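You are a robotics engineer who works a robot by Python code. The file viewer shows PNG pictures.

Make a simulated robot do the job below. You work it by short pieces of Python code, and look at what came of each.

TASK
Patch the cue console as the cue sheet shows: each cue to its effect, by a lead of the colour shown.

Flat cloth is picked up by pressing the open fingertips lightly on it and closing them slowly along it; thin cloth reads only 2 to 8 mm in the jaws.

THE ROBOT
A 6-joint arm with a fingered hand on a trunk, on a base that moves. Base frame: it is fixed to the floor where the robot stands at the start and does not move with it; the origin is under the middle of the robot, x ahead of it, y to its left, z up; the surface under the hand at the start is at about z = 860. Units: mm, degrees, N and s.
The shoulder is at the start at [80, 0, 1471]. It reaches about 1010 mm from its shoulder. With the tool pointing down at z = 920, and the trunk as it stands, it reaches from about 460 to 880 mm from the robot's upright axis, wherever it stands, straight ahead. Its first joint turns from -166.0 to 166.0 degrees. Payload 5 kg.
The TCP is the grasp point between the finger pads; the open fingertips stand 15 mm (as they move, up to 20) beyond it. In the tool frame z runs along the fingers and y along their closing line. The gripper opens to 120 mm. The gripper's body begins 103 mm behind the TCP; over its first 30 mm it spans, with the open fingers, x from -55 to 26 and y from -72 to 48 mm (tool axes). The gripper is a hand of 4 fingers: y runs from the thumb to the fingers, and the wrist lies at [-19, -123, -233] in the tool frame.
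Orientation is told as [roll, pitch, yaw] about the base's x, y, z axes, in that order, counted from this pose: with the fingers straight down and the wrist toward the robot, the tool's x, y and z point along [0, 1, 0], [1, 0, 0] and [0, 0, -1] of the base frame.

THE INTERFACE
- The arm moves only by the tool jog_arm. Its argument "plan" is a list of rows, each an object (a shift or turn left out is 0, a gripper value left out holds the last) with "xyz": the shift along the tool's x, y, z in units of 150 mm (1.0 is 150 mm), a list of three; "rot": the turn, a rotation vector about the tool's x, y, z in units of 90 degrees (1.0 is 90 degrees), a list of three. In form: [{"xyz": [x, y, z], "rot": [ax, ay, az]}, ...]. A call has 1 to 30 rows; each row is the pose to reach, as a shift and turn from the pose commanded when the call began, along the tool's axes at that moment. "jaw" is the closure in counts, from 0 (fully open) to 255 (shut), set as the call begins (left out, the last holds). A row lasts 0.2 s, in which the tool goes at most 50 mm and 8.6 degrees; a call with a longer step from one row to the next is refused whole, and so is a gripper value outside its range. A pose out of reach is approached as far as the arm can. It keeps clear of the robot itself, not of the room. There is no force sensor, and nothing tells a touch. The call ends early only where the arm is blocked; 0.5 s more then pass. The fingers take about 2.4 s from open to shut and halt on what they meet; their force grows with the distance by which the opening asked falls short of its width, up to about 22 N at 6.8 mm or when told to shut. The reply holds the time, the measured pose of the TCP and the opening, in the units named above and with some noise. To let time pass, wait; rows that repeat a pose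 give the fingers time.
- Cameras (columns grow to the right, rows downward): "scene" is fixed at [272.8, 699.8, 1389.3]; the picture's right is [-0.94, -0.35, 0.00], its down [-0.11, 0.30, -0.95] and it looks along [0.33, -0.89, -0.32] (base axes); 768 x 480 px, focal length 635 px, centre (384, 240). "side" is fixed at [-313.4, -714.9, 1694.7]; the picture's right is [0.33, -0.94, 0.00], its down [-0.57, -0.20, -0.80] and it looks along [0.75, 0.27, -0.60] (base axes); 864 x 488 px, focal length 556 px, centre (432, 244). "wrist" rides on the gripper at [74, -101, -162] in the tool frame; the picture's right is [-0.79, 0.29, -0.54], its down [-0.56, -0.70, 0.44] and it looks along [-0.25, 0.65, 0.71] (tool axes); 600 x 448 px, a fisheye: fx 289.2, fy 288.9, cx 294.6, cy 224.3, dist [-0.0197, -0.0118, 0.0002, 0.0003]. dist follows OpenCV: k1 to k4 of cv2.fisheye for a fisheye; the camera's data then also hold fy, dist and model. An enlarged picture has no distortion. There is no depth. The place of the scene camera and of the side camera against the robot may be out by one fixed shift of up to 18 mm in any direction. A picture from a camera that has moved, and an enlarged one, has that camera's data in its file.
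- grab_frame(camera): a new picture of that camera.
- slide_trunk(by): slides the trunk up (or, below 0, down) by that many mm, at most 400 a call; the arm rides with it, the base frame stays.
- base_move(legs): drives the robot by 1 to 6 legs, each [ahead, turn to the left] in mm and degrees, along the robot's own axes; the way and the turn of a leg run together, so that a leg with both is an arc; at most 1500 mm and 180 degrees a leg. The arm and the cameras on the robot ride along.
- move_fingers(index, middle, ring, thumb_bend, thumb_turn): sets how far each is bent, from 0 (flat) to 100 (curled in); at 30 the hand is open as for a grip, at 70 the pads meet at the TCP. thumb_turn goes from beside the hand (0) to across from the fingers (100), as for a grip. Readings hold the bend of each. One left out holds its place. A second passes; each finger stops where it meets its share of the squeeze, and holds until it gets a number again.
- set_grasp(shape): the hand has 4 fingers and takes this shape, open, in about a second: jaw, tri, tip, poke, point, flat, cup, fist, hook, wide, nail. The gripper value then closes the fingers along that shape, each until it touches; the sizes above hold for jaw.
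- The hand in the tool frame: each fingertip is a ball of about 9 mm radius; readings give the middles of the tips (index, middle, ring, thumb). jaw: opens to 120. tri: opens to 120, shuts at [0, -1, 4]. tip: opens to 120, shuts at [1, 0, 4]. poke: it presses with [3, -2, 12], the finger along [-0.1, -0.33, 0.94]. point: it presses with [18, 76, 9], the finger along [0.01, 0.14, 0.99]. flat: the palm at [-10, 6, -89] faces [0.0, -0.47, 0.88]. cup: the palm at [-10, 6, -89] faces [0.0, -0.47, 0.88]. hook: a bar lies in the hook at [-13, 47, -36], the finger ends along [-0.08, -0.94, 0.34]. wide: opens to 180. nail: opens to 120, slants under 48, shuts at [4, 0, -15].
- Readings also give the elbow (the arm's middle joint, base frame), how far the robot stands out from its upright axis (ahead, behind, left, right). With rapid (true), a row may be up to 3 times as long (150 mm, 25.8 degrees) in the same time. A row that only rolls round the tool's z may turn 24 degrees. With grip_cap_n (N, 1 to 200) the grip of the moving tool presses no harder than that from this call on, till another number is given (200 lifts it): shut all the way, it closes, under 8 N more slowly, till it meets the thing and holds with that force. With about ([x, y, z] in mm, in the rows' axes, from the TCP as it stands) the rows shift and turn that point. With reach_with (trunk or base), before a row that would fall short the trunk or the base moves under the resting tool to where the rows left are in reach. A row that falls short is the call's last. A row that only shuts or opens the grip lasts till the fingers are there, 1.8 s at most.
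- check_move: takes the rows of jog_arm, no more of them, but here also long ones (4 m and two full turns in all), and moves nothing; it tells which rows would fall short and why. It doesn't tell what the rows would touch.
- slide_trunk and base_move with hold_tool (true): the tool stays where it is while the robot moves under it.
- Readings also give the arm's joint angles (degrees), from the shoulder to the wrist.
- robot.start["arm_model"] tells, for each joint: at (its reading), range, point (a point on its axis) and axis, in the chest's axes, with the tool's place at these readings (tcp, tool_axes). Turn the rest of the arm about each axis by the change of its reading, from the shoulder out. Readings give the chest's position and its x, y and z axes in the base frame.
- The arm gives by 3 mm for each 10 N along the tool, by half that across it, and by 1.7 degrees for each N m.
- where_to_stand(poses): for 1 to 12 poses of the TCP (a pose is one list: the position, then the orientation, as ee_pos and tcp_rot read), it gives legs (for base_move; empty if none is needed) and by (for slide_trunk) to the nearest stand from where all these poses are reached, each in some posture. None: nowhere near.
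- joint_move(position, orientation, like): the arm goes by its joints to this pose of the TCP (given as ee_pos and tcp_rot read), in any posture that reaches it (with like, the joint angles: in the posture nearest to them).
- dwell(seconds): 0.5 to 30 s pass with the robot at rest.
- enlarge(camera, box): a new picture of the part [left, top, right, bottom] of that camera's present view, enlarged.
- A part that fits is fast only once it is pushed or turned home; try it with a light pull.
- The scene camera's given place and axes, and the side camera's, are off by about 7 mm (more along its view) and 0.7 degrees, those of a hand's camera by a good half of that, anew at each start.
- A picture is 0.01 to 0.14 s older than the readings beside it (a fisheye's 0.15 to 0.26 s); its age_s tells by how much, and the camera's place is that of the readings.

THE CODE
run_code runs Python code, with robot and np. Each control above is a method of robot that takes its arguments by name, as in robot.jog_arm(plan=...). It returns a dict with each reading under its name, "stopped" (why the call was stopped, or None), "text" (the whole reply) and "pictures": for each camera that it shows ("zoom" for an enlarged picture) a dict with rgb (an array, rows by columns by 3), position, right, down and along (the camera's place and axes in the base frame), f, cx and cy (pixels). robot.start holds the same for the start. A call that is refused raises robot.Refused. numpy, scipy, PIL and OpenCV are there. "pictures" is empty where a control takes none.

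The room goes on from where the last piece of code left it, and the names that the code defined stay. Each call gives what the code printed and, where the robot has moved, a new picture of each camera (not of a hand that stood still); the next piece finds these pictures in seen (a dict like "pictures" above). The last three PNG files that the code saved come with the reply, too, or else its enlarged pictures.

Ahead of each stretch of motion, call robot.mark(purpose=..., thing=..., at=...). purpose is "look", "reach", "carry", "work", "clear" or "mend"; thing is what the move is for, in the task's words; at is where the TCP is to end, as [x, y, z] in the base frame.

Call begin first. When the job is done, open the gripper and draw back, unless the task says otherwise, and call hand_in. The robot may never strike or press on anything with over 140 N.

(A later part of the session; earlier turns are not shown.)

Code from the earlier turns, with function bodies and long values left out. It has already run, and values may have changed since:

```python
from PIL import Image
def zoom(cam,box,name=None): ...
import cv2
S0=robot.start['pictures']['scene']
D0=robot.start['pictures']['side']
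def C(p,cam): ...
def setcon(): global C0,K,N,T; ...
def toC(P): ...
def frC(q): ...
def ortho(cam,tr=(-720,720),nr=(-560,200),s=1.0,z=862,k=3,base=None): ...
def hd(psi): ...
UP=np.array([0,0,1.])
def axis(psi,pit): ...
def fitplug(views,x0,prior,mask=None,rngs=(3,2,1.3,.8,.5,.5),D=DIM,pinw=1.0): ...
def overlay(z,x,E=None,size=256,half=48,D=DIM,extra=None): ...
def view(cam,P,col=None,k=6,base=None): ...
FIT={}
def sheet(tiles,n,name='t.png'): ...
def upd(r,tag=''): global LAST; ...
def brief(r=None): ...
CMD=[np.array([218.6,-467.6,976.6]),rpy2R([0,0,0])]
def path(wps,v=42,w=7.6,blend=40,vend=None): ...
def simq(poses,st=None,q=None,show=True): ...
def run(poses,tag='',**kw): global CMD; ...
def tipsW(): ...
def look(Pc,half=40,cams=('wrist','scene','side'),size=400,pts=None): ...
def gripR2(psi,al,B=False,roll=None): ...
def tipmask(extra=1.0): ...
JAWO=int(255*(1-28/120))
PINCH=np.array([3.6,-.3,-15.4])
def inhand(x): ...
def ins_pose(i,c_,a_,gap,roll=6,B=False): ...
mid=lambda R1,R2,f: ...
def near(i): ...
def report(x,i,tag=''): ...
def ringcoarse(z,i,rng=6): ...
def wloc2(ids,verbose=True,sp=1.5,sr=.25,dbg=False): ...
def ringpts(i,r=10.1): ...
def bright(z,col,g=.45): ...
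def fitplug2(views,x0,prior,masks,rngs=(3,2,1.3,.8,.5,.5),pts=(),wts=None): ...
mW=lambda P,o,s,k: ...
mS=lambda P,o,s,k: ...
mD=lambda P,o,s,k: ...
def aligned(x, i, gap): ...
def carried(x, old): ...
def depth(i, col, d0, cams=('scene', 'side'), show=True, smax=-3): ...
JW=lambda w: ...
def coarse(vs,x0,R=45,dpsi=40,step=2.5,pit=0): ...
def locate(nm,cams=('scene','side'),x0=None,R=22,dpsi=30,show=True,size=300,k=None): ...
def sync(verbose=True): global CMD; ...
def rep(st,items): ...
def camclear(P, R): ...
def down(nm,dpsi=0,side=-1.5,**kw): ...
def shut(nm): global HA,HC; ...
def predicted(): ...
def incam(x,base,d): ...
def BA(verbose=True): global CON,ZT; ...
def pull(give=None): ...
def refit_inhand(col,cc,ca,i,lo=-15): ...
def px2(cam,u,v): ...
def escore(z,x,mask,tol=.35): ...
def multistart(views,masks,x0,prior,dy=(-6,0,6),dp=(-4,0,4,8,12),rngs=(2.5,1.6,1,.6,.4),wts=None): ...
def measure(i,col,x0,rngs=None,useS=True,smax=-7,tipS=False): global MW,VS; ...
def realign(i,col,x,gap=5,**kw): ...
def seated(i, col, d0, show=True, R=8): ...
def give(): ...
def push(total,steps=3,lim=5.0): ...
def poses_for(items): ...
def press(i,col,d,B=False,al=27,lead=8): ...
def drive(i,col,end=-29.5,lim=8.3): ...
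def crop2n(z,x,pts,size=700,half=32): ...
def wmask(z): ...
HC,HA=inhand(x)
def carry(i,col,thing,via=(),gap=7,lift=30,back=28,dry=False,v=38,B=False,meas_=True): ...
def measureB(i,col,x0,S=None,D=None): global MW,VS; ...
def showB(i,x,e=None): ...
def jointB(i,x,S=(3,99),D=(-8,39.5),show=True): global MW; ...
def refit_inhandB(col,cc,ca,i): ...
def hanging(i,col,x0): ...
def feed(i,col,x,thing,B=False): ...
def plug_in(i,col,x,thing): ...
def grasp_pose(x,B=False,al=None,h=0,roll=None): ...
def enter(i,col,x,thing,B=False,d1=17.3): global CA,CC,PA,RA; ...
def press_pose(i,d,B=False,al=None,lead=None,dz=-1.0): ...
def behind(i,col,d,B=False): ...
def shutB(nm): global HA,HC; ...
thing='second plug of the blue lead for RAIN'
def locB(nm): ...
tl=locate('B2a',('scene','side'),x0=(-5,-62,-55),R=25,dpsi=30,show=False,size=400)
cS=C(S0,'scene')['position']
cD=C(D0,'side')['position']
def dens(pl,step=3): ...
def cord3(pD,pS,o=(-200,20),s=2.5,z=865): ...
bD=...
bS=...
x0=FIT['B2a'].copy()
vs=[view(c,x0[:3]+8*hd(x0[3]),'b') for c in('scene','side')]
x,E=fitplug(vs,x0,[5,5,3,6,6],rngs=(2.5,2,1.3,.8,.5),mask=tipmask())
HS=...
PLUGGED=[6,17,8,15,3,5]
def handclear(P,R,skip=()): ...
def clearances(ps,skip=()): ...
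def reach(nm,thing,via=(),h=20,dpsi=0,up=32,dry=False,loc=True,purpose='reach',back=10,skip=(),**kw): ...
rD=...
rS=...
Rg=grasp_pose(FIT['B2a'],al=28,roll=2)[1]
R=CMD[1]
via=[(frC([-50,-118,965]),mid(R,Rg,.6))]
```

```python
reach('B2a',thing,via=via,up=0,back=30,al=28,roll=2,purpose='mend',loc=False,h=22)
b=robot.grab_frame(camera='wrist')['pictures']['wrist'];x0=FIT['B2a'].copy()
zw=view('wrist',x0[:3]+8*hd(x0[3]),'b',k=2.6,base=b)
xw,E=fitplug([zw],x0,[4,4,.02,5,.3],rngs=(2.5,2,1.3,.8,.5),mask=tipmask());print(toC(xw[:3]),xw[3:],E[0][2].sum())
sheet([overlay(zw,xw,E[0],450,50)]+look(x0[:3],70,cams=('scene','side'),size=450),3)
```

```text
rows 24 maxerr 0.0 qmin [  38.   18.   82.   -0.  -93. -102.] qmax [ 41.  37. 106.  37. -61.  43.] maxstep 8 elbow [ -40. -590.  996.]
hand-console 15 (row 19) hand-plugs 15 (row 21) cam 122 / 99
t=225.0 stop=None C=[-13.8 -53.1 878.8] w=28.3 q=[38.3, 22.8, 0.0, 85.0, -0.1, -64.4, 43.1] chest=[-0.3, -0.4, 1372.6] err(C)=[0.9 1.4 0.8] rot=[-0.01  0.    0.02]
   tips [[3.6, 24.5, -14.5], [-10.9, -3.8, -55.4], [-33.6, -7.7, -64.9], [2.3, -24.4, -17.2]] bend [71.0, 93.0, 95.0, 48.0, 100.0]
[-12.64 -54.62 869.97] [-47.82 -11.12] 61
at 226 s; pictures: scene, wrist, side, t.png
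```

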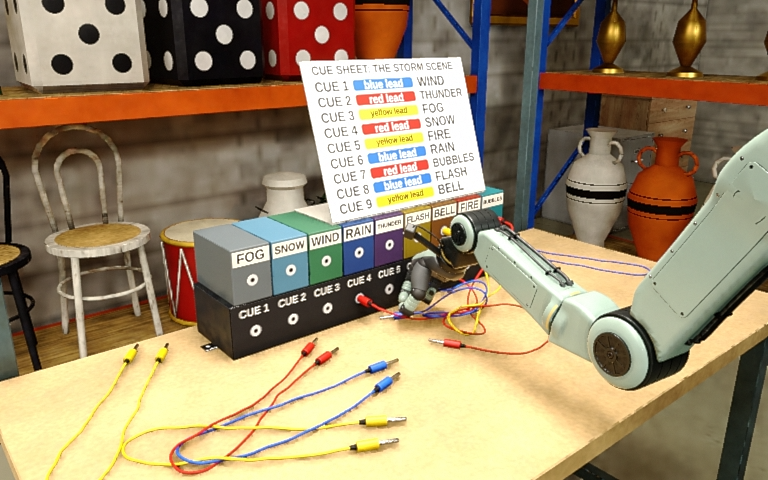

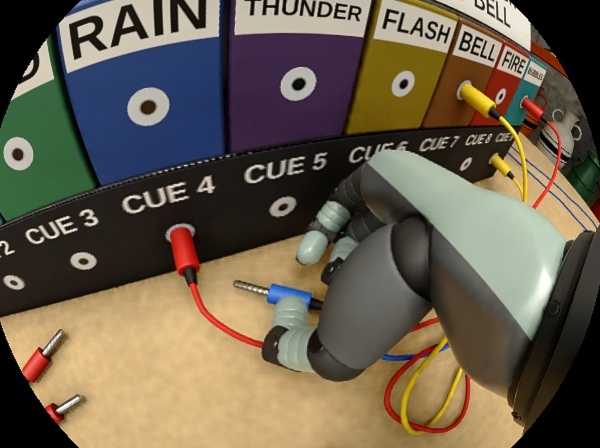

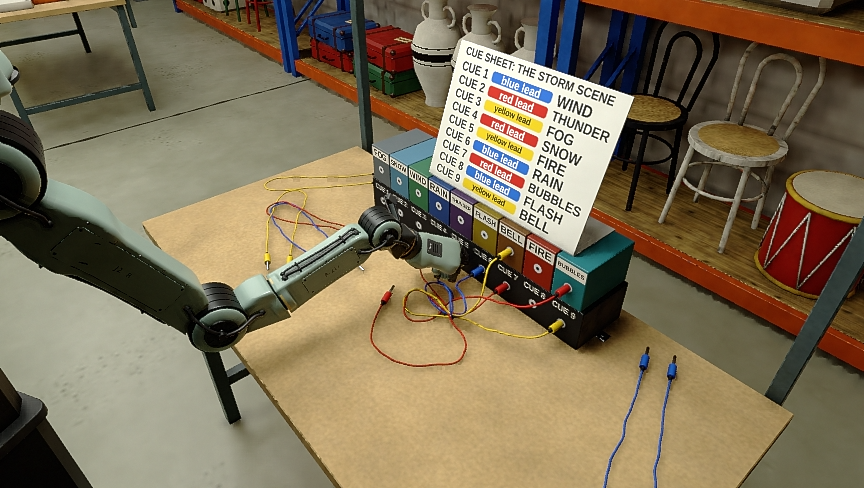

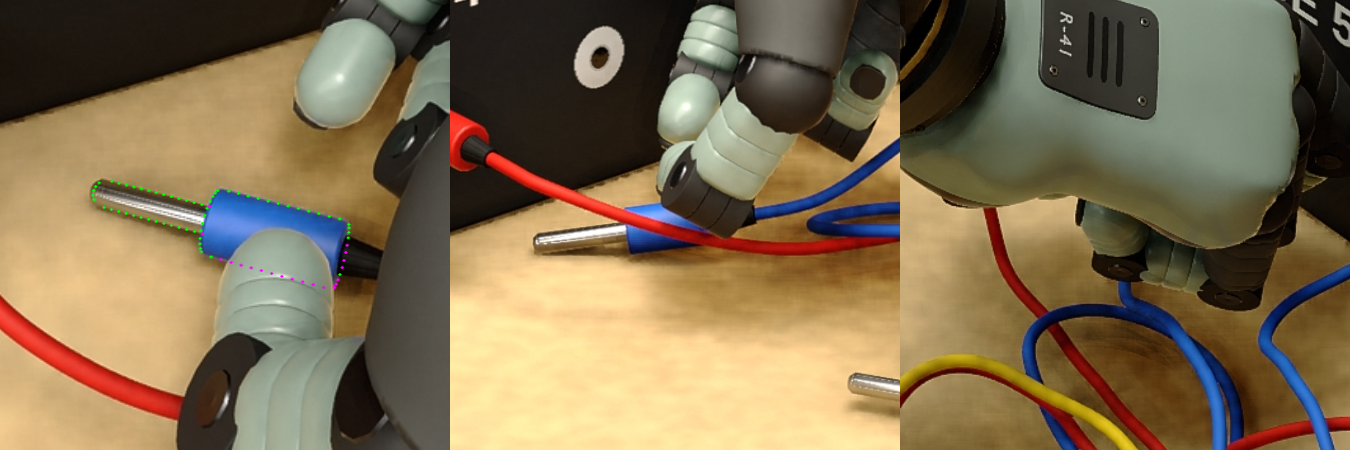

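```python
FIT['B2a']=(.6*xw+.4*x0)
h=down('B2a',al=28,roll=2,h=.6);print(h)
def shut(nm,pit=.3,dz=.02):
    global HC,HA
    r=run([tuple(CMD)],'close',jaw=255,grip_cap_n=6)
    b=robot.grab_frame(camera='wrist')['pictures']['wrist'];z=view('wrist',FIT[nm][:3]+14*hd(FIT[nm][3]),nm[0].lower(),k=4,base=b)
    xc=coarse([z],FIT[nm],6,10,1.5)[0] if pit<1 else FIT[nm].copy()
    x,E=fitplug([z],xc,[5,5,dz,6,pit],rngs=(3,2.5,2,1.3,.8,.5),mask=tipmask())
    HC,HA=inhand(x);print('in hand',HC,HA,'n',E[0][2].sum(),toC(x[:3]),x[3:]);FIT[nm]=x
    return overlay(z,x,E[0],400,45)
if h<876.5:
    t=shut('B2a',pit=5,dz=1.5);sheet([t]+look(FIT['B2a'][:3],50,cams=('scene','side')),3)
else: sheet(look(FIT['B2a'][:3],70),3)
```

```text
rows 4 maxerr 0.0 qmin [ 38.  22.  83.  -1. -64.  43.] qmax [ 38.  22.  85.  -0. -61.  44.] maxstep 1 elbow [ -44. -562. 1009.]
t=226.8 stop=None C=[-13.3 -55.9 858.4] w=28.3 q=[38.1, 21.9, 0.0, 82.9, -0.6, -61.5, 43.8] chest=[-0.4, -0.4, 1372.6] err(C)=[1.3 0.1 1.8] rot=[-0.01  0.    0.03]
   tips [[3.6, 24.5, -14.5], [-10.9, -3.8, -55.4], [-33.6, -7.7, -64.9], [2.3, -24.4, -17.2]] bend [71.0, 93.0, 95.0, 48.0, 100.0]
pads along,lat,z [[-4.6, 24.0, 872.0], [-7.0, -24.8, 875.5]]
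875.5081218090675
t=228.5 stop=None C=[-13.3 -56.1 858.9] w=6.4 q=[38.1, 21.9, 0.0, 83.0, -0.6, -61.5, 43.8] chest=[-0.5, -0.2, 1372.6] err(C)=[ 1.3 -0.   2.3] rot=[ 0.03 -0.   -0.06]
   tips [[5.5, 11.2, -13.8], [-10.9, -4.9, -61.0], [-32.9, -7.6, -69.6], [2.2, -17.1, -16.4]] bend [74.0, 96.0, 98.0, 48.0, 100.0]
in hand [ 5.1  -3.27 -7.16] [0.87 0.03 0.49] n 57 [-16.16 -57.52 867.72] [-46.74  -1.49]
at 229 s; pictures: scene, wrist, side, t.png
```

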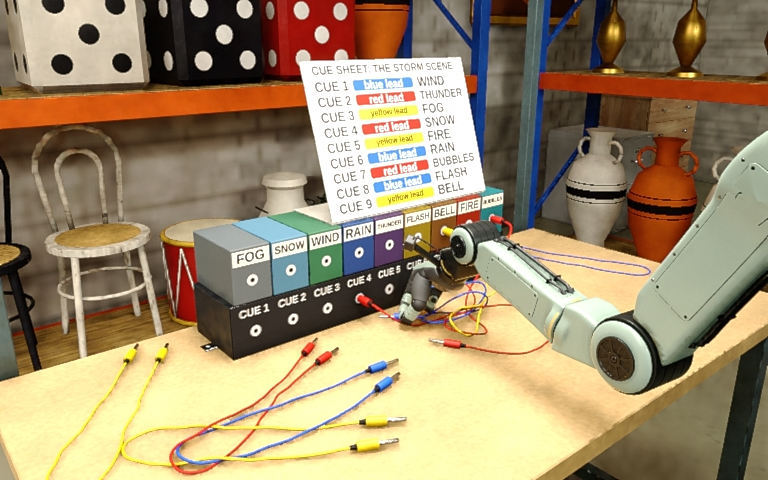

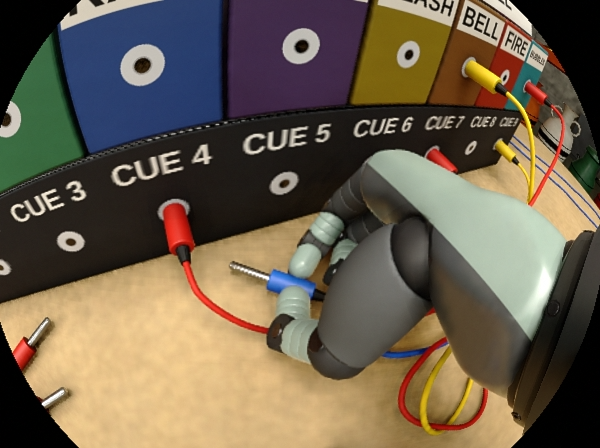

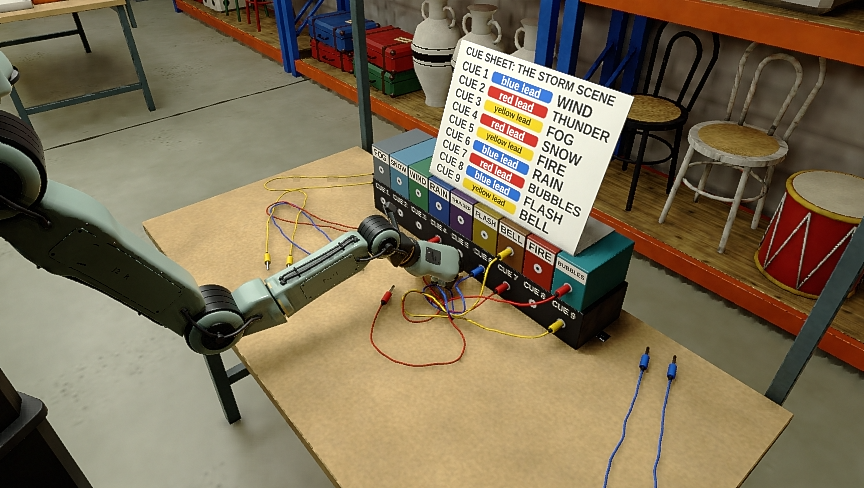

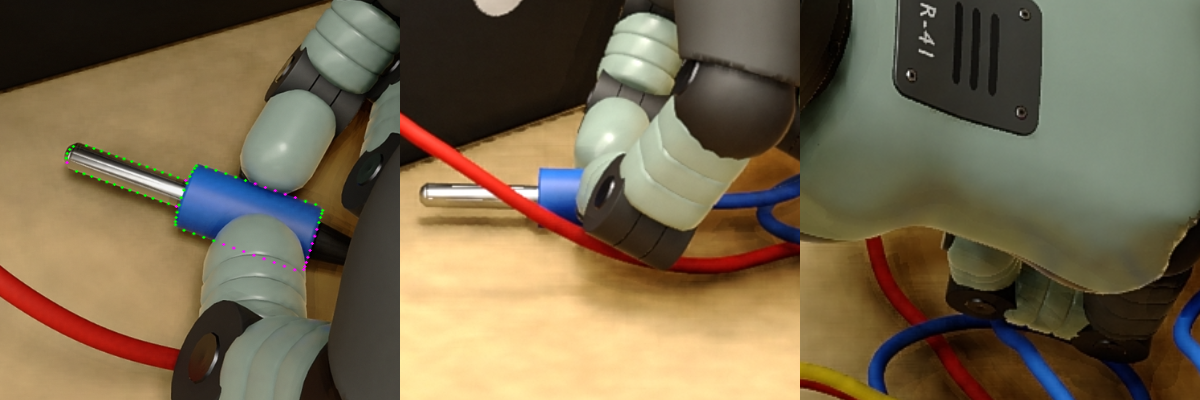

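```python
x=FIT['B2a'].copy();x[4]=0;x[2]=867.5;FIT['B2a']=x
P,R=CMD;pad=P+R@PINCH;R2=gripR2(x[3],31,False,-.5);pad2=pad+UP*-2.3+hd(x[3])*1.0
run([(P,R),((pad+pad2)/2-mid(R,R2,.6)@PINCH,mid(R,R2,.6)),(pad2-R2@PINCH,R2)],'settle',jaw=JW(16))
print(tipsW()[[0,3],2])
t=shut('B2a');print(tipsW()[[0,3],2]);sheet([t]+look(FIT['B2a'][:3],50,cams=('scene','side')),3)
```

```text
t=230.0 stop=None C=[-15.8 -54.6 858.1] w=16.7 q=[37.9, 19.8, 0.0, 84.0, -0.9, -56.6, 45.8] chest=[-0.6, -0.2, 1372.6] err(C)=[-0.4 -0.3  3.5] rot=[ 0.13  0.1  -0.21]
   tips [[3.7, 18.2, -14.9], [-12.1, -3.9, -55.8], [-32.5, -7.7, -66.1], [2.7, -17.7, -16.0]] bend [73.0, 93.0, 95.0, 48.0, 100.0]
[872.93 873.04]
t=230.9 stop=None C=[-14.4 -54.1 856.3] w=9.2 q=[37.9, 19.8, 0.0, 83.9, -0.9, -56.6, 45.8] chest=[-0.5, -0.3, 1372.6] err(C)=[1.  0.1 1.7] rot=[ 0.16 -0.1  -0.07]
   tips [[5.2, 13.4, -14.9], [-10.7, -5.1, -59.4], [-33.0, -7.8, -66.8], [3.0, -15.2, -16.6]] bend [74.0, 95.0, 96.0, 48.0, 100.0]
in hand [  5.09  -0.67 -10.01] [ 0.86 -0.01  0.51] n 57 [-14.3  -55.19 867.5 ] [-47.35   0.15]
[871.85 871.98]
at 231 s; pictures: scene, wrist, side, t.png
```

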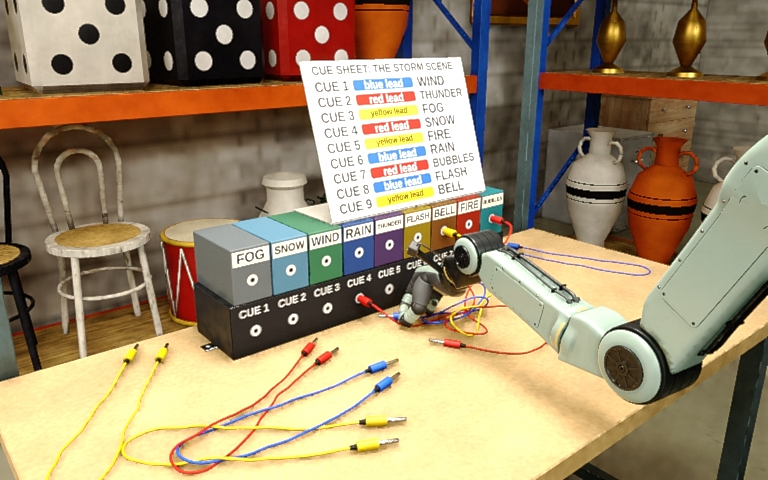

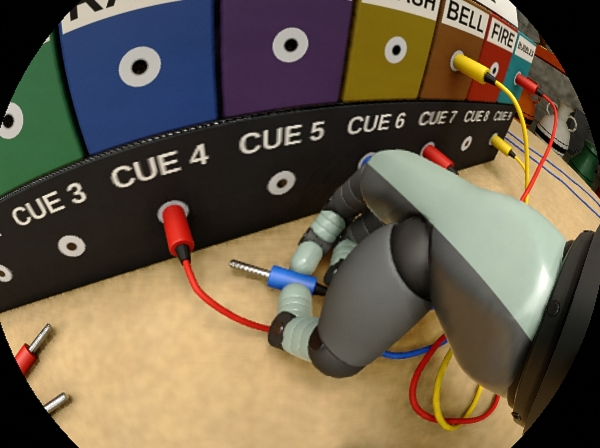

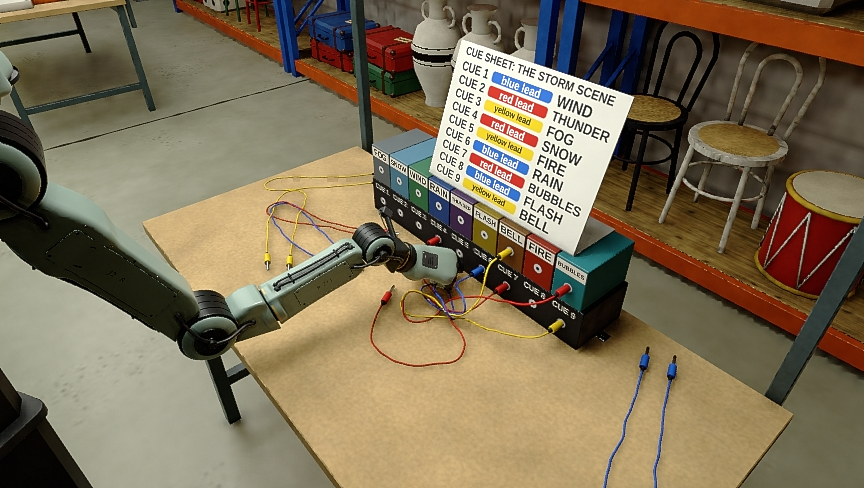

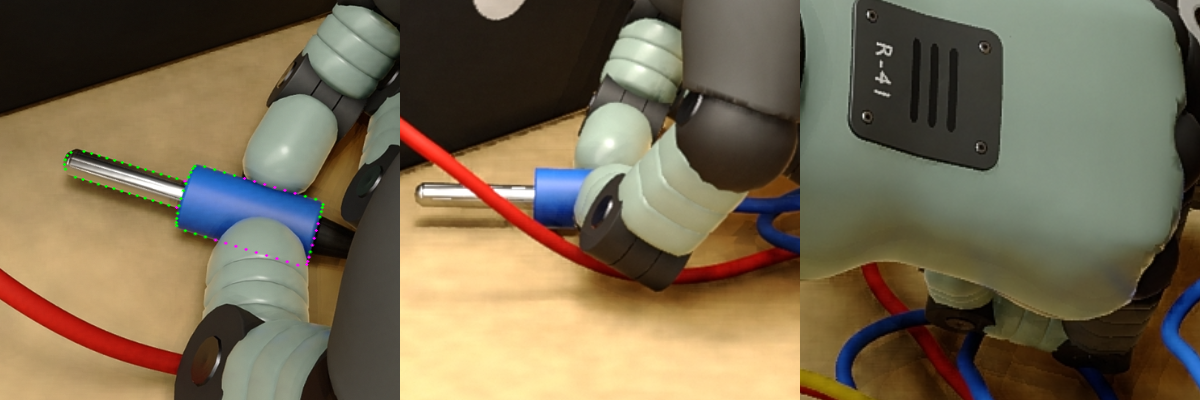

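```python
P,R=CMD;Re=gripR2(25,31);f=lambda g:mid(R,Re,g)
first=[(P+UP*h,R) for h in(4,11)];save=CMD[0];CMD[0]=first[-1][0]
ps=first+path([(P+UP*45-N*8,R),(frC([25,-145,955]),f(.25)),(frC([165,-225,950]),f(.7)),(frC([385,-285,905]),Re)],v=34,blend=40);CMD[0]=save
Q,e=simq(ps);clearances(ps)
assert e<2
robot.mark(purpose='mend',thing='slack of the blue lead for RAIN',at=frC([385,-285,905]).round().tolist())
run(ps,'slack',jaw=255,grip_cap_n=9);upd(robot.dwell(seconds=0.5))
xp=predicted();b=robot.grab_frame(camera='wrist')['pictures']['wrist'];z=view('wrist',xp[:3]+10*axis(*xp[3:]),'b',k=3.5,base=b)
sheet([overlay(z,xp,None,450,45)],1)
Image.fromarray(zoom('side',[365,225,625,425])['rgb']).save('a.png');Image.fromarray(zoom('scene',[370,235,590,365])['rgb']).save('b.png')
```

```text
rows 20 maxerr 0.0 qmin [ 37.   9.  84. -31. -87.  46.] qmax [ 66.  20. 115.  -1. -57.  86.] maxstep 7 elbow [ -46. -646.  977.]
hand-console 16 (row 0) hand-plugs 19 (row 0) cam 132 / 99
t=235.9 stop=None C=[ 384.6 -285.5  905.3] w=8.7 q=[66.3, 17.2, 0.0, 96.3, -31.4, -78.3, 85.8] chest=[-0.4, -0.4, 1372.6] err(C)=[-0.4 -0.5  0.3] rot=[ 0.04 -0.1  -0.08]
   tips [[5.2, 13.4, -14.9], [-10.8, -2.9, -69.7], [-32.7, -5.5, -77.9], [3.0, -15.2, -16.6]] bend [74.0, 100.0, 100.0, 48.0, 100.0]
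at 237 s; pictures: scene, wrist, side, t.png, a.png, b.png
```

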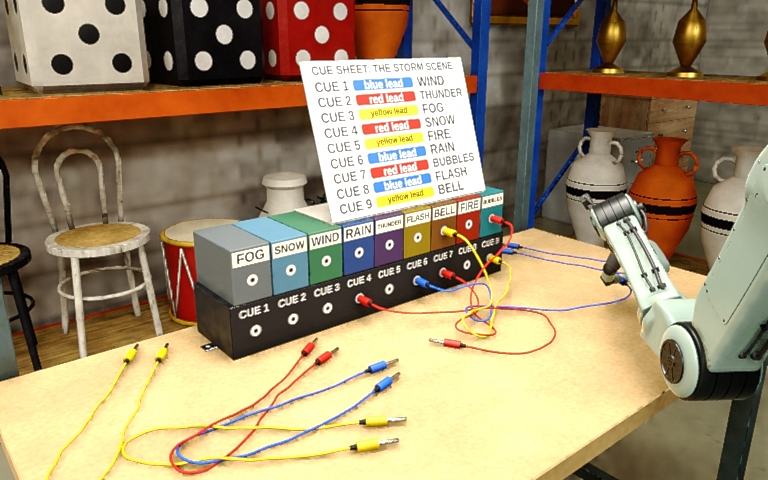

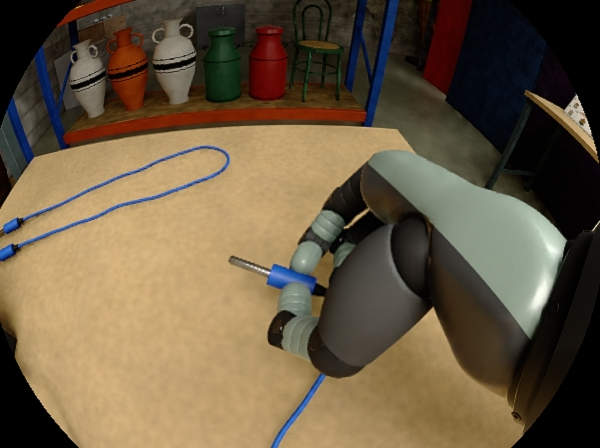

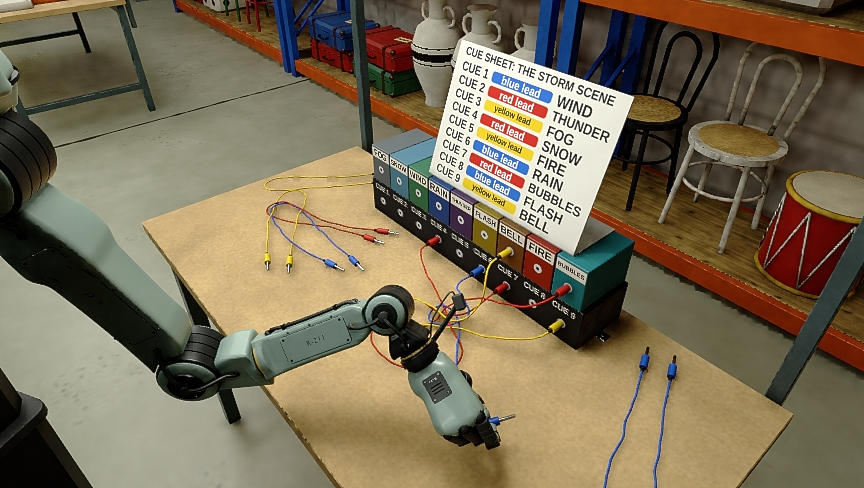

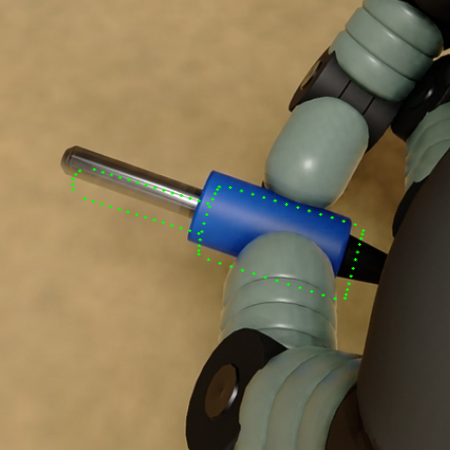

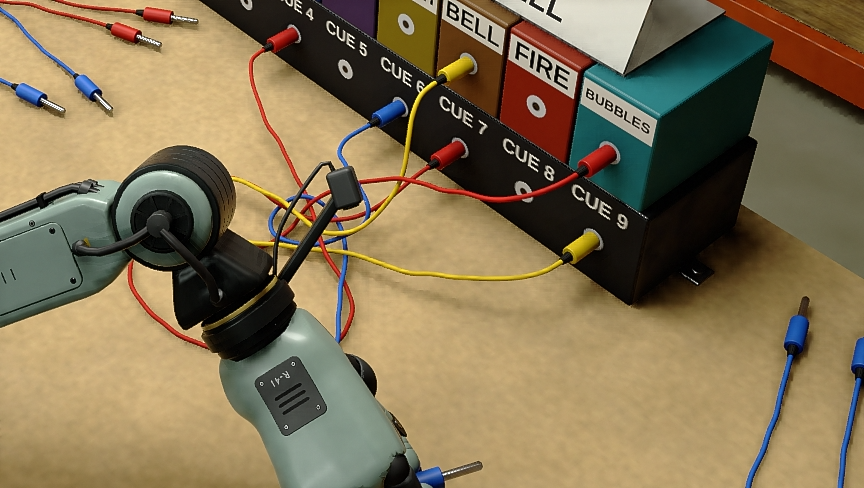

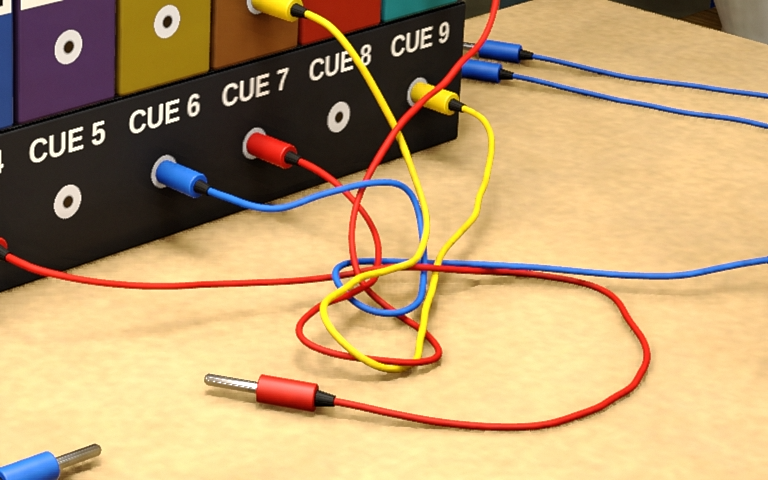

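```python
out=multistart([z],[lambda P,o,s,k,tm=tipmask():tm(P,o)],xp,(2,2,2,8,8),rngs=(3.5,2.5,1.6,1,.6,.4))
for o in out[:3]: print(round(o[0]),inhand(o[1]))
HC,HA=inhand(out[0][1])
Pi,Ri=ins_pose(12,HC,HA,7);R=CMD[1]
via=[(frC([300,-255,965]),mid(R,Ri,.3)),(frC([100,-170,1000]),mid(R,Ri,.8))]
ps=carry(12,'b',thing,via=via,v=34,back=16,lift=14,dry=True);clearances(ps+[ins_pose(12,HC,HA,-17),press_pose(12,34)])
sheet([overlay(z,out[0][1],out[0][2][0],450,45)],1)
```

```text
53 (array([ 7.7 ,  1.38, -8.36]), array([ 0.91, -0.02,  0.42]))
53 (array([ 7.74,  1.28, -8.49]), array([ 0.9 , -0.01,  0.43]))
53 (array([ 7.74,  1.26, -8.5 ]), array([ 0.9 , -0.01,  0.43]))
rows 21 maxerr 0.0 qmin [  19.   17.   77.  -37. -105.   80.] qmax [ 66.  40. 110. -30. -79. 100.] maxstep 6 elbow [  24. -620.  995.]
cam 117.8 99
hand-console 17 (row 21) hand-plugs 77 (row 21) cam 100 / 99
at 237 s; pictures: t.png
```

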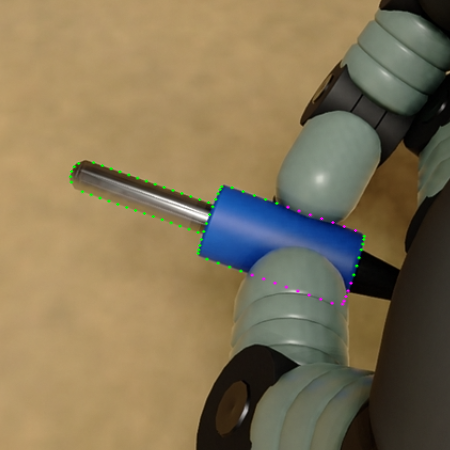

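```python
HC=np.array([6.2,-.2,-9.4]);Pi,Ri=ins_pose(12,HC,HA,7);R=CMD[1]
via=[(frC([300,-255,965]),mid(R,Ri,.3)),(frC([100,-160,995]),mid(R,Ri,.8))]
x=carry(12,'b',thing,via=via,v=34,back=14,lift=14)
```

```text
rows 21 maxerr 0.0 qmin [  19.   17.   77.  -37. -104.   80.] qmax [ 66.  40. 109. -30. -79. 100.] maxstep 6 elbow [  24. -620.  995.]
cam 116.9 99
t=241.1 stop=None C=[-77.1 -53.7 990.3] w=8.0 q=[19.3, 37.0, 0.0, 82.5, -36.2, -101.0, 98.4] chest=[-0.2, -0.5, 1372.6] err(C)=[ 0.1 -0.1  0.9] rot=[-0.03 -0.11  0.07]
   tips [[5.2, 13.4, -14.9], [-10.8, -2.9, -69.7], [-32.7, -5.5, -77.9], [1.9, -14.7, -17.6]] bend [74.0, 100.0, 100.0, 48.0, 100.0]
wloc [2, 3, 4, 11, 12, 13, 14] [-1.66  0.05 -0.71 -0.   -0.02  0.02] rms 0.28
w 43 tip-socket t,n,z [-5.05 -5.71 -3.7 ] yaw -5.0 pitch -2.0
w 22 tip-socket t,n,z [-2.71 -5.69 -4.74] yaw -2.1 pitch -2.5
w 21 tip-socket t,n,z [-3.87 -5.14  2.77] yaw -7.7 pitch 1.9
w+s 45+12 tip-socket t,n,z [-6.74 -5.68 -0.18] yaw -6.0 pitch 0.4
used tip-socket t,n,z [-6.18 -5.68 -1.35] yaw -5.7 pitch -0.4
at 242 s; pictures: scene, wrist, side, t.png
```

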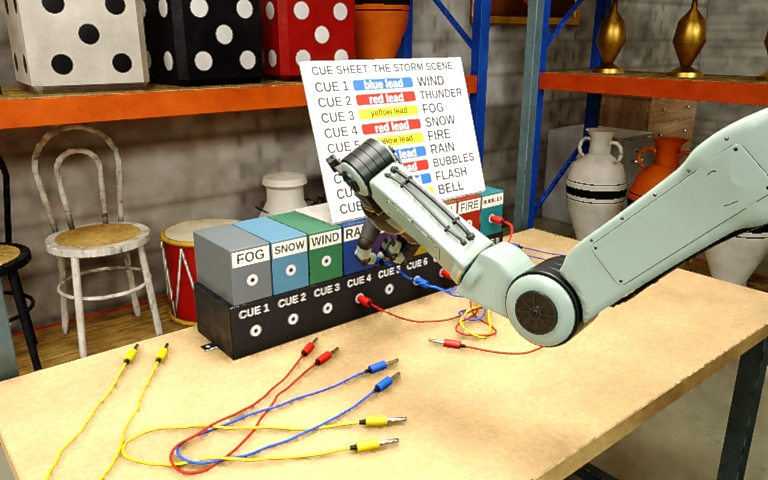

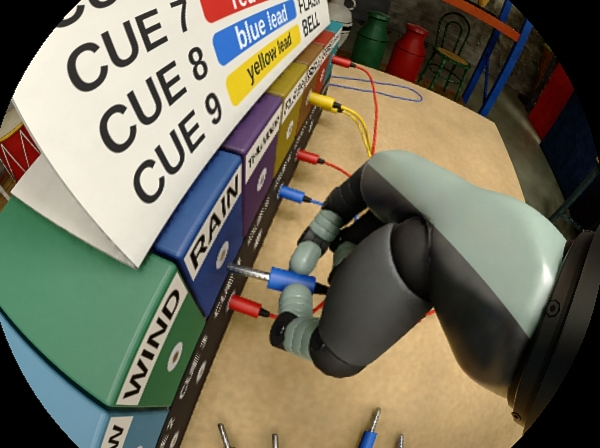

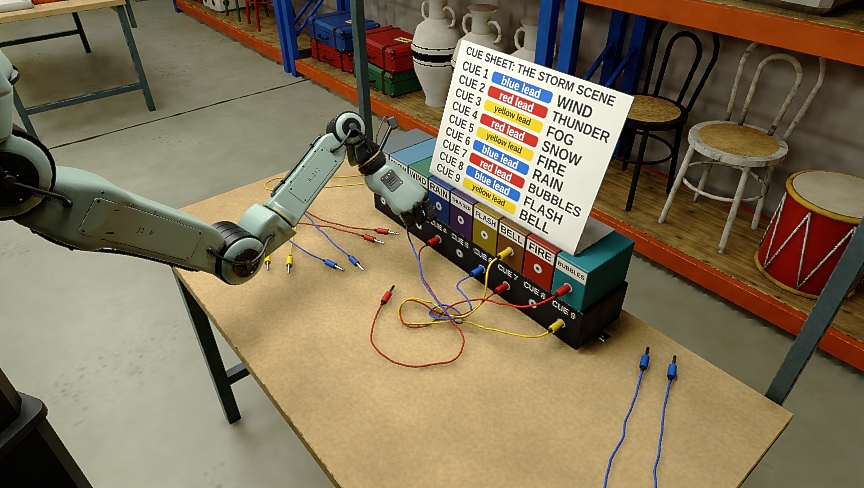

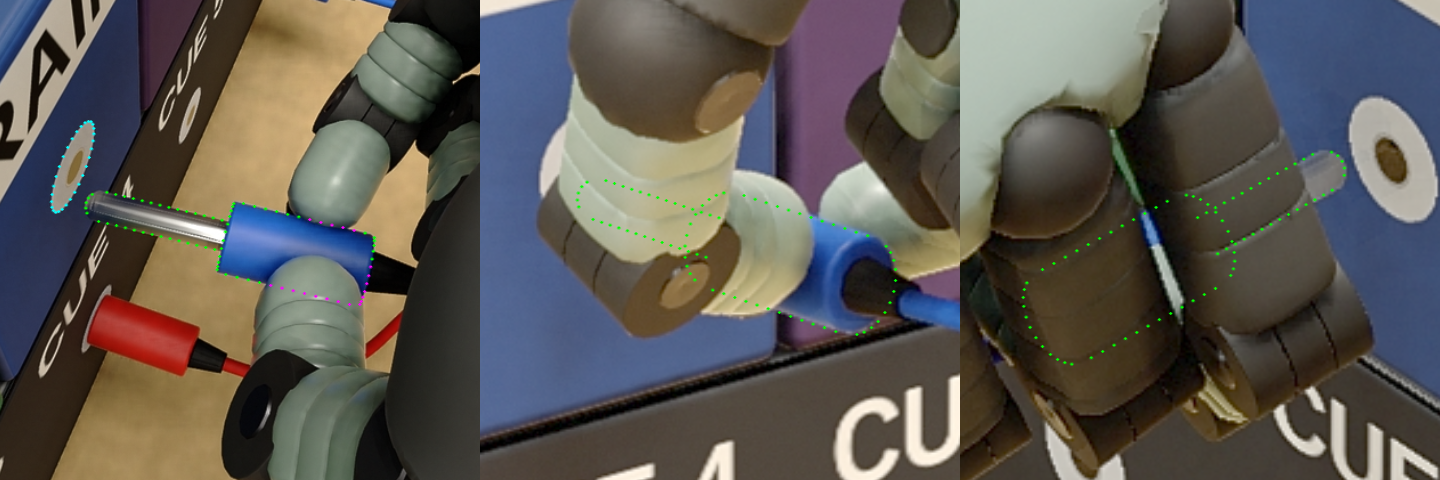

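```python
def joint3(i,x,S=-7,D=39.5,show=True):
    zw,zs,zd=VS;tm=tipmask()
    ms=[lambda P,o,s,k:tm(P,o)&((P-K[i])@N<-.3),lambda P,o,s,k:s<S,lambda P,o,s,k:s>D]
    out=multistart([zw,zs,zd],ms,x,(2,2,2,5,5),dy=(-1.5,0,1.5),dp=(-1.5,0,1.5),rngs=(1.4,1,.6,.4))
    for o in out[:2]: report(o[1],i,'joint %.0f'%o[0])
    x,E=out[0][1:];print([round(escore(z,x,m,.25)) for z,m in zip(VS,ms)])
    if show: showB(i,x,E[0])
    return x
x=joint3(12,x,show=False)
Pa,Ra=aligned(x,12,5);simq([(Pa,Ra),(Pa+22*N,Ra)])
x=realign(12,'b',x,gap=5)
x2=joint3(12,x)
```

```text
joint 63 tip-socket t,n,z [-6.12 -5.7  -1.41] yaw -5.4 pitch -0.9
joint 63 tip-socket t,n,z [-6.16 -5.68 -1.41] yaw -5.5 pitch -0.8
[51, 12, 8]
rows 2 maxerr 0.0 qmin [  19.   38.   74.  -38. -103.  104.] qmax [  19.   41.   80.  -38. -100.  105.] maxstep 6 elbow [-126. -472. 1076.]
cam (np.float64(116.6), 99)
rows 3 maxerr 0.0 qmin [  19.   37.   80.  -38. -103.  100.] qmax [  19.   38.   82.  -37. -101.  104.] maxstep 3 elbow [-122. -476. 1072.]
t=242.6 stop=None C=[-76.6 -53.9 990.8] w=8.0 q=[18.6, 38.1, 0.0, 80.2, -38.1, -102.6, 104.0] chest=[-0.4, -0.3, 1372.6] err(C)=[-0.9 -0.8  0.8] rot=[0.16 0.03 0.23]
   tips [[4.3, 13.4, -14.7], [-10.7, -3.8, -66.3], [-33.3, -6.1, -75.3], [1.9, -14.7, -17.6]] bend [74.0, 99.0, 100.0, 48.0, 100.0]
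wloc [2, 3, 4, 11, 12, 13, 14] [-0.92  0.42 -0.67  0.02  0.09  0.05] rms 0.37
w 54 tip-socket t,n,z [ 0.47 -5.5   0.5 ] yaw 0.4 pitch 0.3
w 54 tip-socket t,n,z [ 0.52 -5.49  0.45] yaw 0.4 pitch 0.3
w 53 tip-socket t,n,z [ 0.5  -5.49  0.46] yaw 0.4 pitch 0.3
w+s 53+11 tip-socket t,n,z [ 0.38 -5.52  0.81] yaw 0.6 pitch 0.2
used tip-socket t,n,z [ 0.41 -5.51  0.71] yaw 0.5 pitch 0.2
joint 72 tip-socket t,n,z [ 0.55 -5.54  0.44] yaw 0.7 pitch -0.2
joint 72 tip-socket t,n,z [ 0.54 -5.56  0.43] yaw 0.8 pitch -0.3
[58, 10, 8]
at 243 s; pictures: scene, wrist, side, t.png
```

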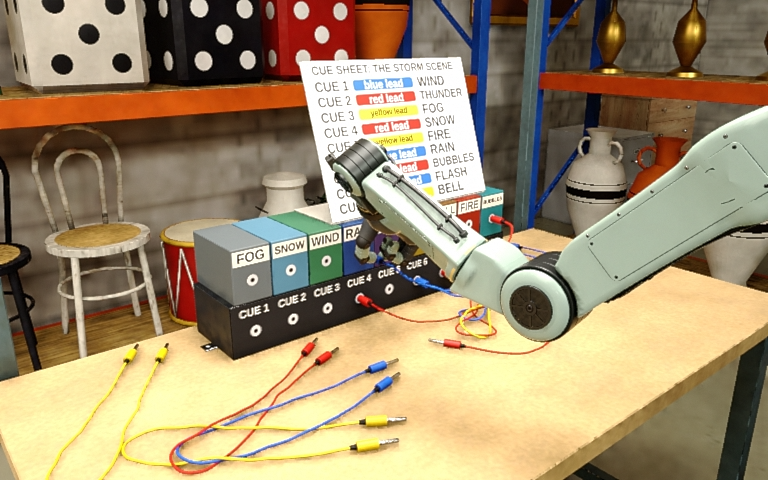

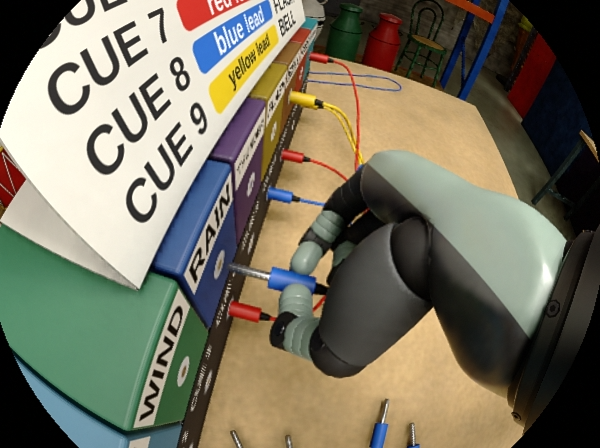

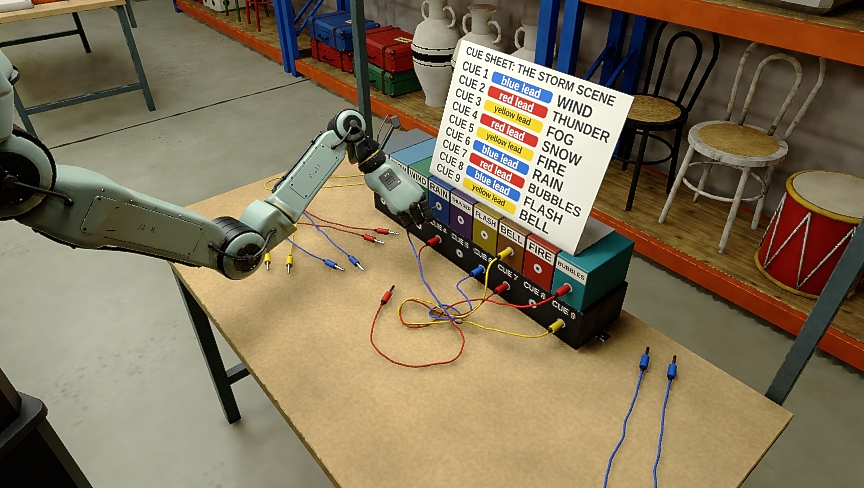

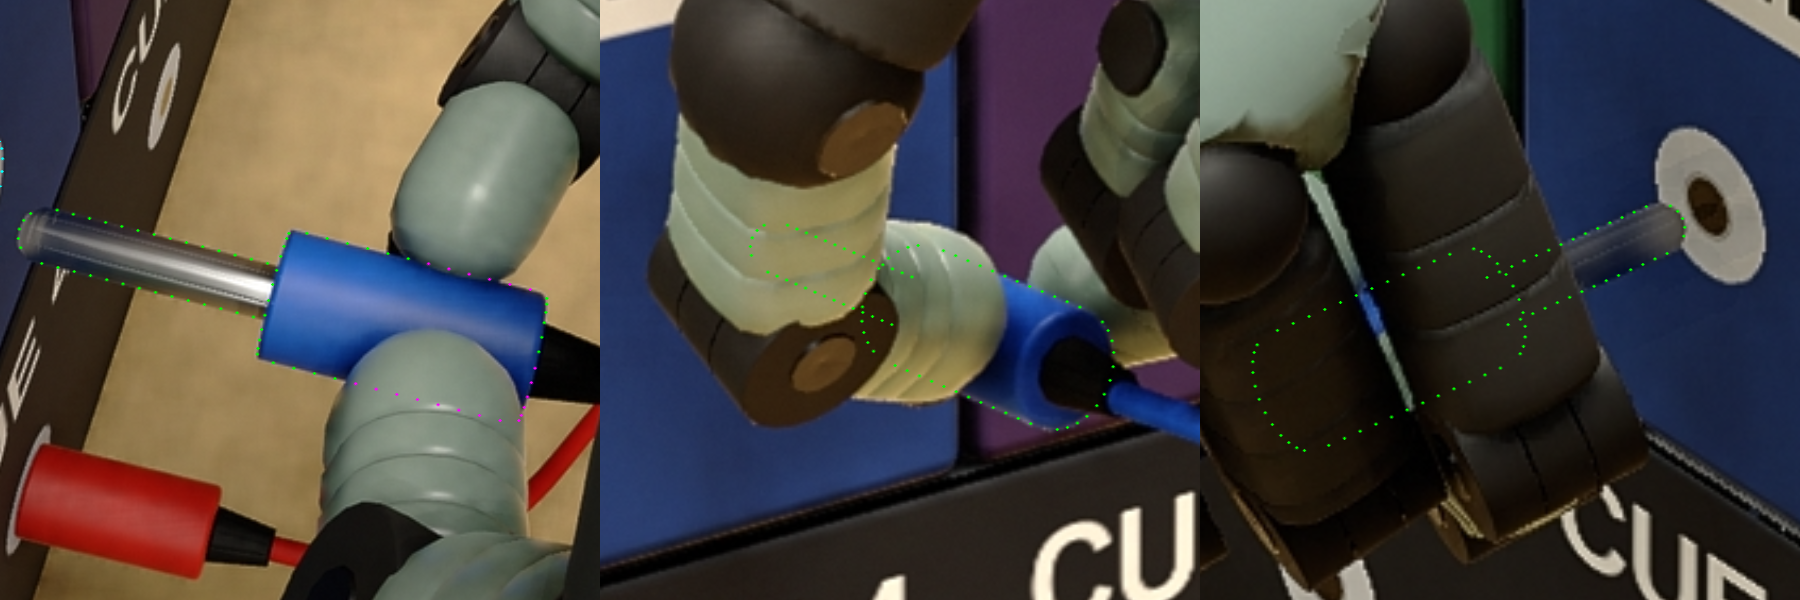

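```python
simq([press_pose(12,16),press_pose(12,37)])
d,ang,t=feed(12,'b',x2,thing)
o=seated(12,'b',d,show=False,R=4);sheet([t]+o[3],3)
```

```text
rows 2 maxerr 0.0 qmin [  17.   38.   70.  -45. -101.  106.] qmax [ 17.  41.  76. -44. -99. 108.] maxstep 6 elbow [-136. -473. 1077.]
t=244.7 stop=None C=[-73.8 -37.3 991.5] w=8.1 q=[19.1, 40.0, 0.0, 76.6, -37.4, -100.4, 104.0] chest=[-0.4, -0.3, 1372.6] err(C)=[ 1.8 -0.8  2.1] rot=[ 0.06 -0.32 -0.07]
   tips [[4.3, 13.4, -14.7], [-10.7, -3.8, -66.3], [-33.3, -6.1, -75.3], [1.9, -14.7, -17.6]] bend [74.0, 99.0, 100.0, 48.0, 100.0]
slip -0.3 (fit -0.0) ang 0.9 n 39
t=245.8 stop=None C=[-74.6 -32.2 989.8] w=7.4 q=[19.2, 40.9, 0.0, 74.8, -37.3, -99.8, 104.5] chest=[-1.0, 0.2, 1372.6] err(C)=[ 1.  -2.   0.4] rot=[ 0.06 -0.22 -0.07]
   tips [[5.3, 12.8, -14.3], [-10.4, -3.3, -68.9], [-32.9, -5.2, -77.6], [2.1, -14.1, -16.1]] bend [74.0, 100.0, 100.0, 48.0, 100.0]
slip -4.3 (fit -4.0) ang 0.9 n 37
depth about 11.0 give 2.0 ang 0.9
wloc [11, 12, 13] [ 0.25 -0.07 -1.34 -0.03  0.04  0.05] rms 0.08
depth 11.3  at the mouth t 0.86 z -1.49  yaw -0.9 pitch 0.2 n [47, 1]
pads rel socket t,n,z [[15.0, -35.4, 4.2], [-11.9, -36.5, 7.3]]
at 246 s; pictures: scene, wrist, side, t.png
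```

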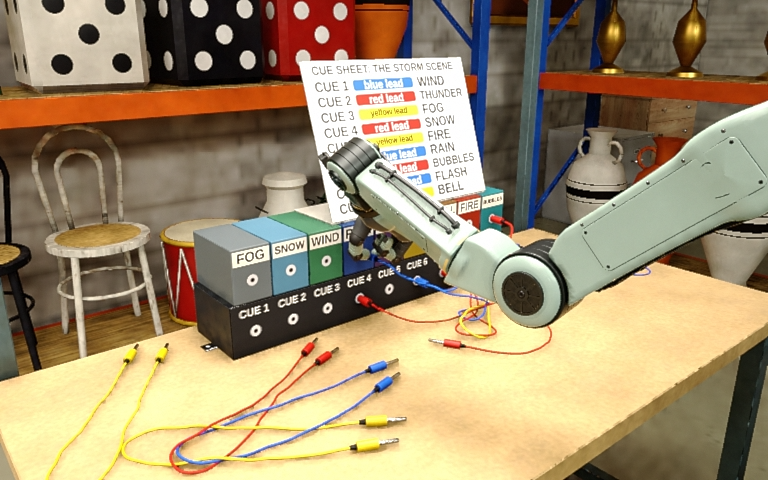

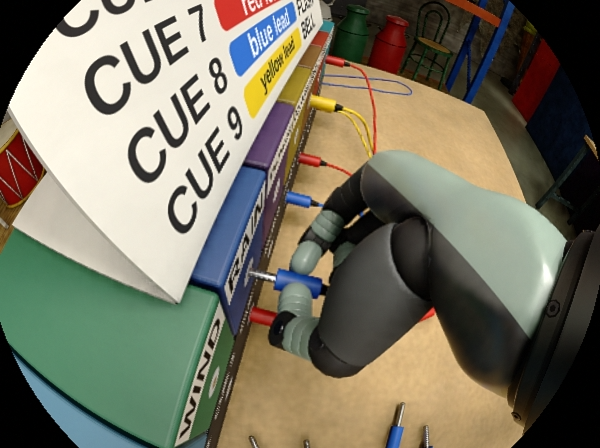

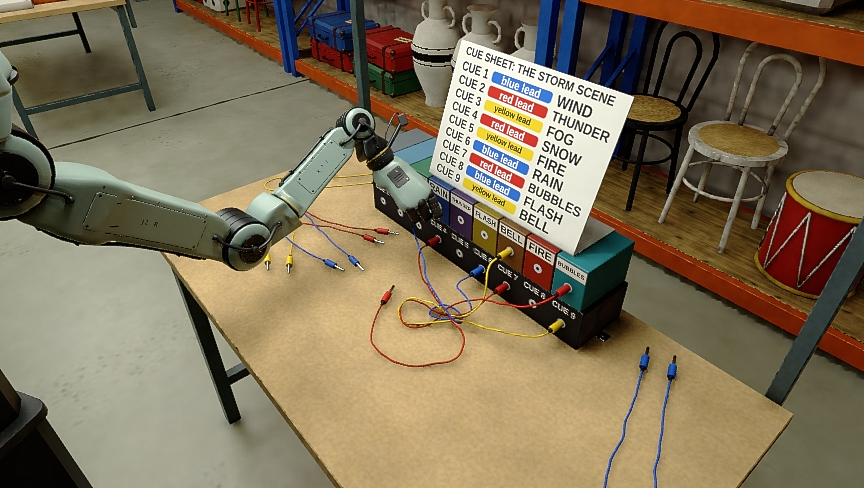

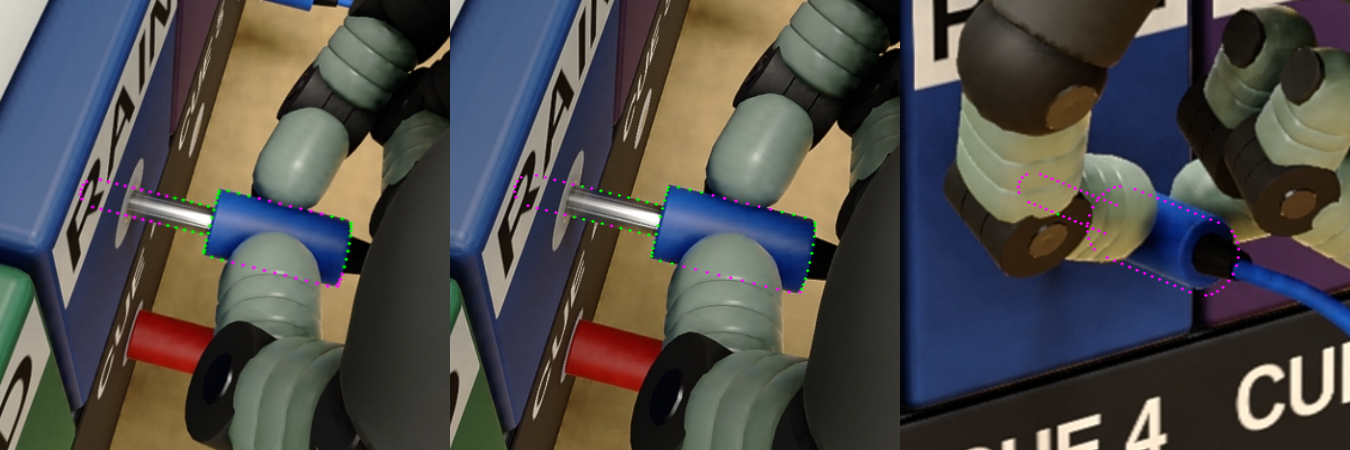

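```python
P,R=CMD
ps=[(P,R),(P+N*.8-T*.9+UP*.3,R),(P+N*1.8-UP*.9,R),(P+N*2.8+T*.8,R),(P+N*3.8+UP*.6,R),(P+N*4.5,R)]
run(ps,'feed',jaw=255,grip_cap_n=15)
upd(robot.dwell(seconds=0.5));brief()
slip,ang,t=refit_inhand('b',CC,CA,12)
o=seated(12,'b',14,show=False,R=5);sheet([cv2.resize(t,(450,450))]+o[3],3)
```

```text
t=247.3 stop=None C=[-76.6 -26.9 990.3] w=6.3 q=[19.2, 41.6, 0.0, 73.6, -37.3, -99.3, 104.9] chest=[-0.6, -0.0, 1372.6] err(C)=[-1.  -1.2  0.9] rot=[ 0.06 -0.22 -0.07]
   tips [[5.3, 12.8, -14.3], [-10.4, -3.3, -68.9], [-32.9, -5.3, -78.5], [2.3, -14.1, -17.1]] bend [74.0, 100.0, 100.0, 48.0, 100.0]
t=247.8 stop=None C=[-76.5 -26.8 990.3] w=6.3 q=[19.2, 41.6, 0.0, 73.6, -37.3, -99.3, 104.9] chest=[-0.7, -0.0, 1372.6] err(C)=[-0.9 -1.2  0.9] rot=[ 0.06 -0.22 -0.07]
   tips [[5.3, 12.8, -14.3], [-10.4, -3.3, -68.9], [-32.9, -5.3, -78.5], [2.3, -14.1, -17.1]] bend [74.0, 100.0, 100.0, 48.0, 100.0]
slip -4.3 (fit -3.9) ang 1.0 n 37
wloc [11, 12] [ 0.37  0.6  -0.19 -0.03 -0.02 -0.1 ] rms 0.08
depth 16.5  at the mouth t 0.22 z -0.23  yaw -0.3 pitch 1.0 n [39, 0]
pads rel socket t,n,z [[13.3, -30.1, 3.4], [-13.6, -31.6, 7.5]]
at 248 s; pictures: scene, wrist, side, t.png
```

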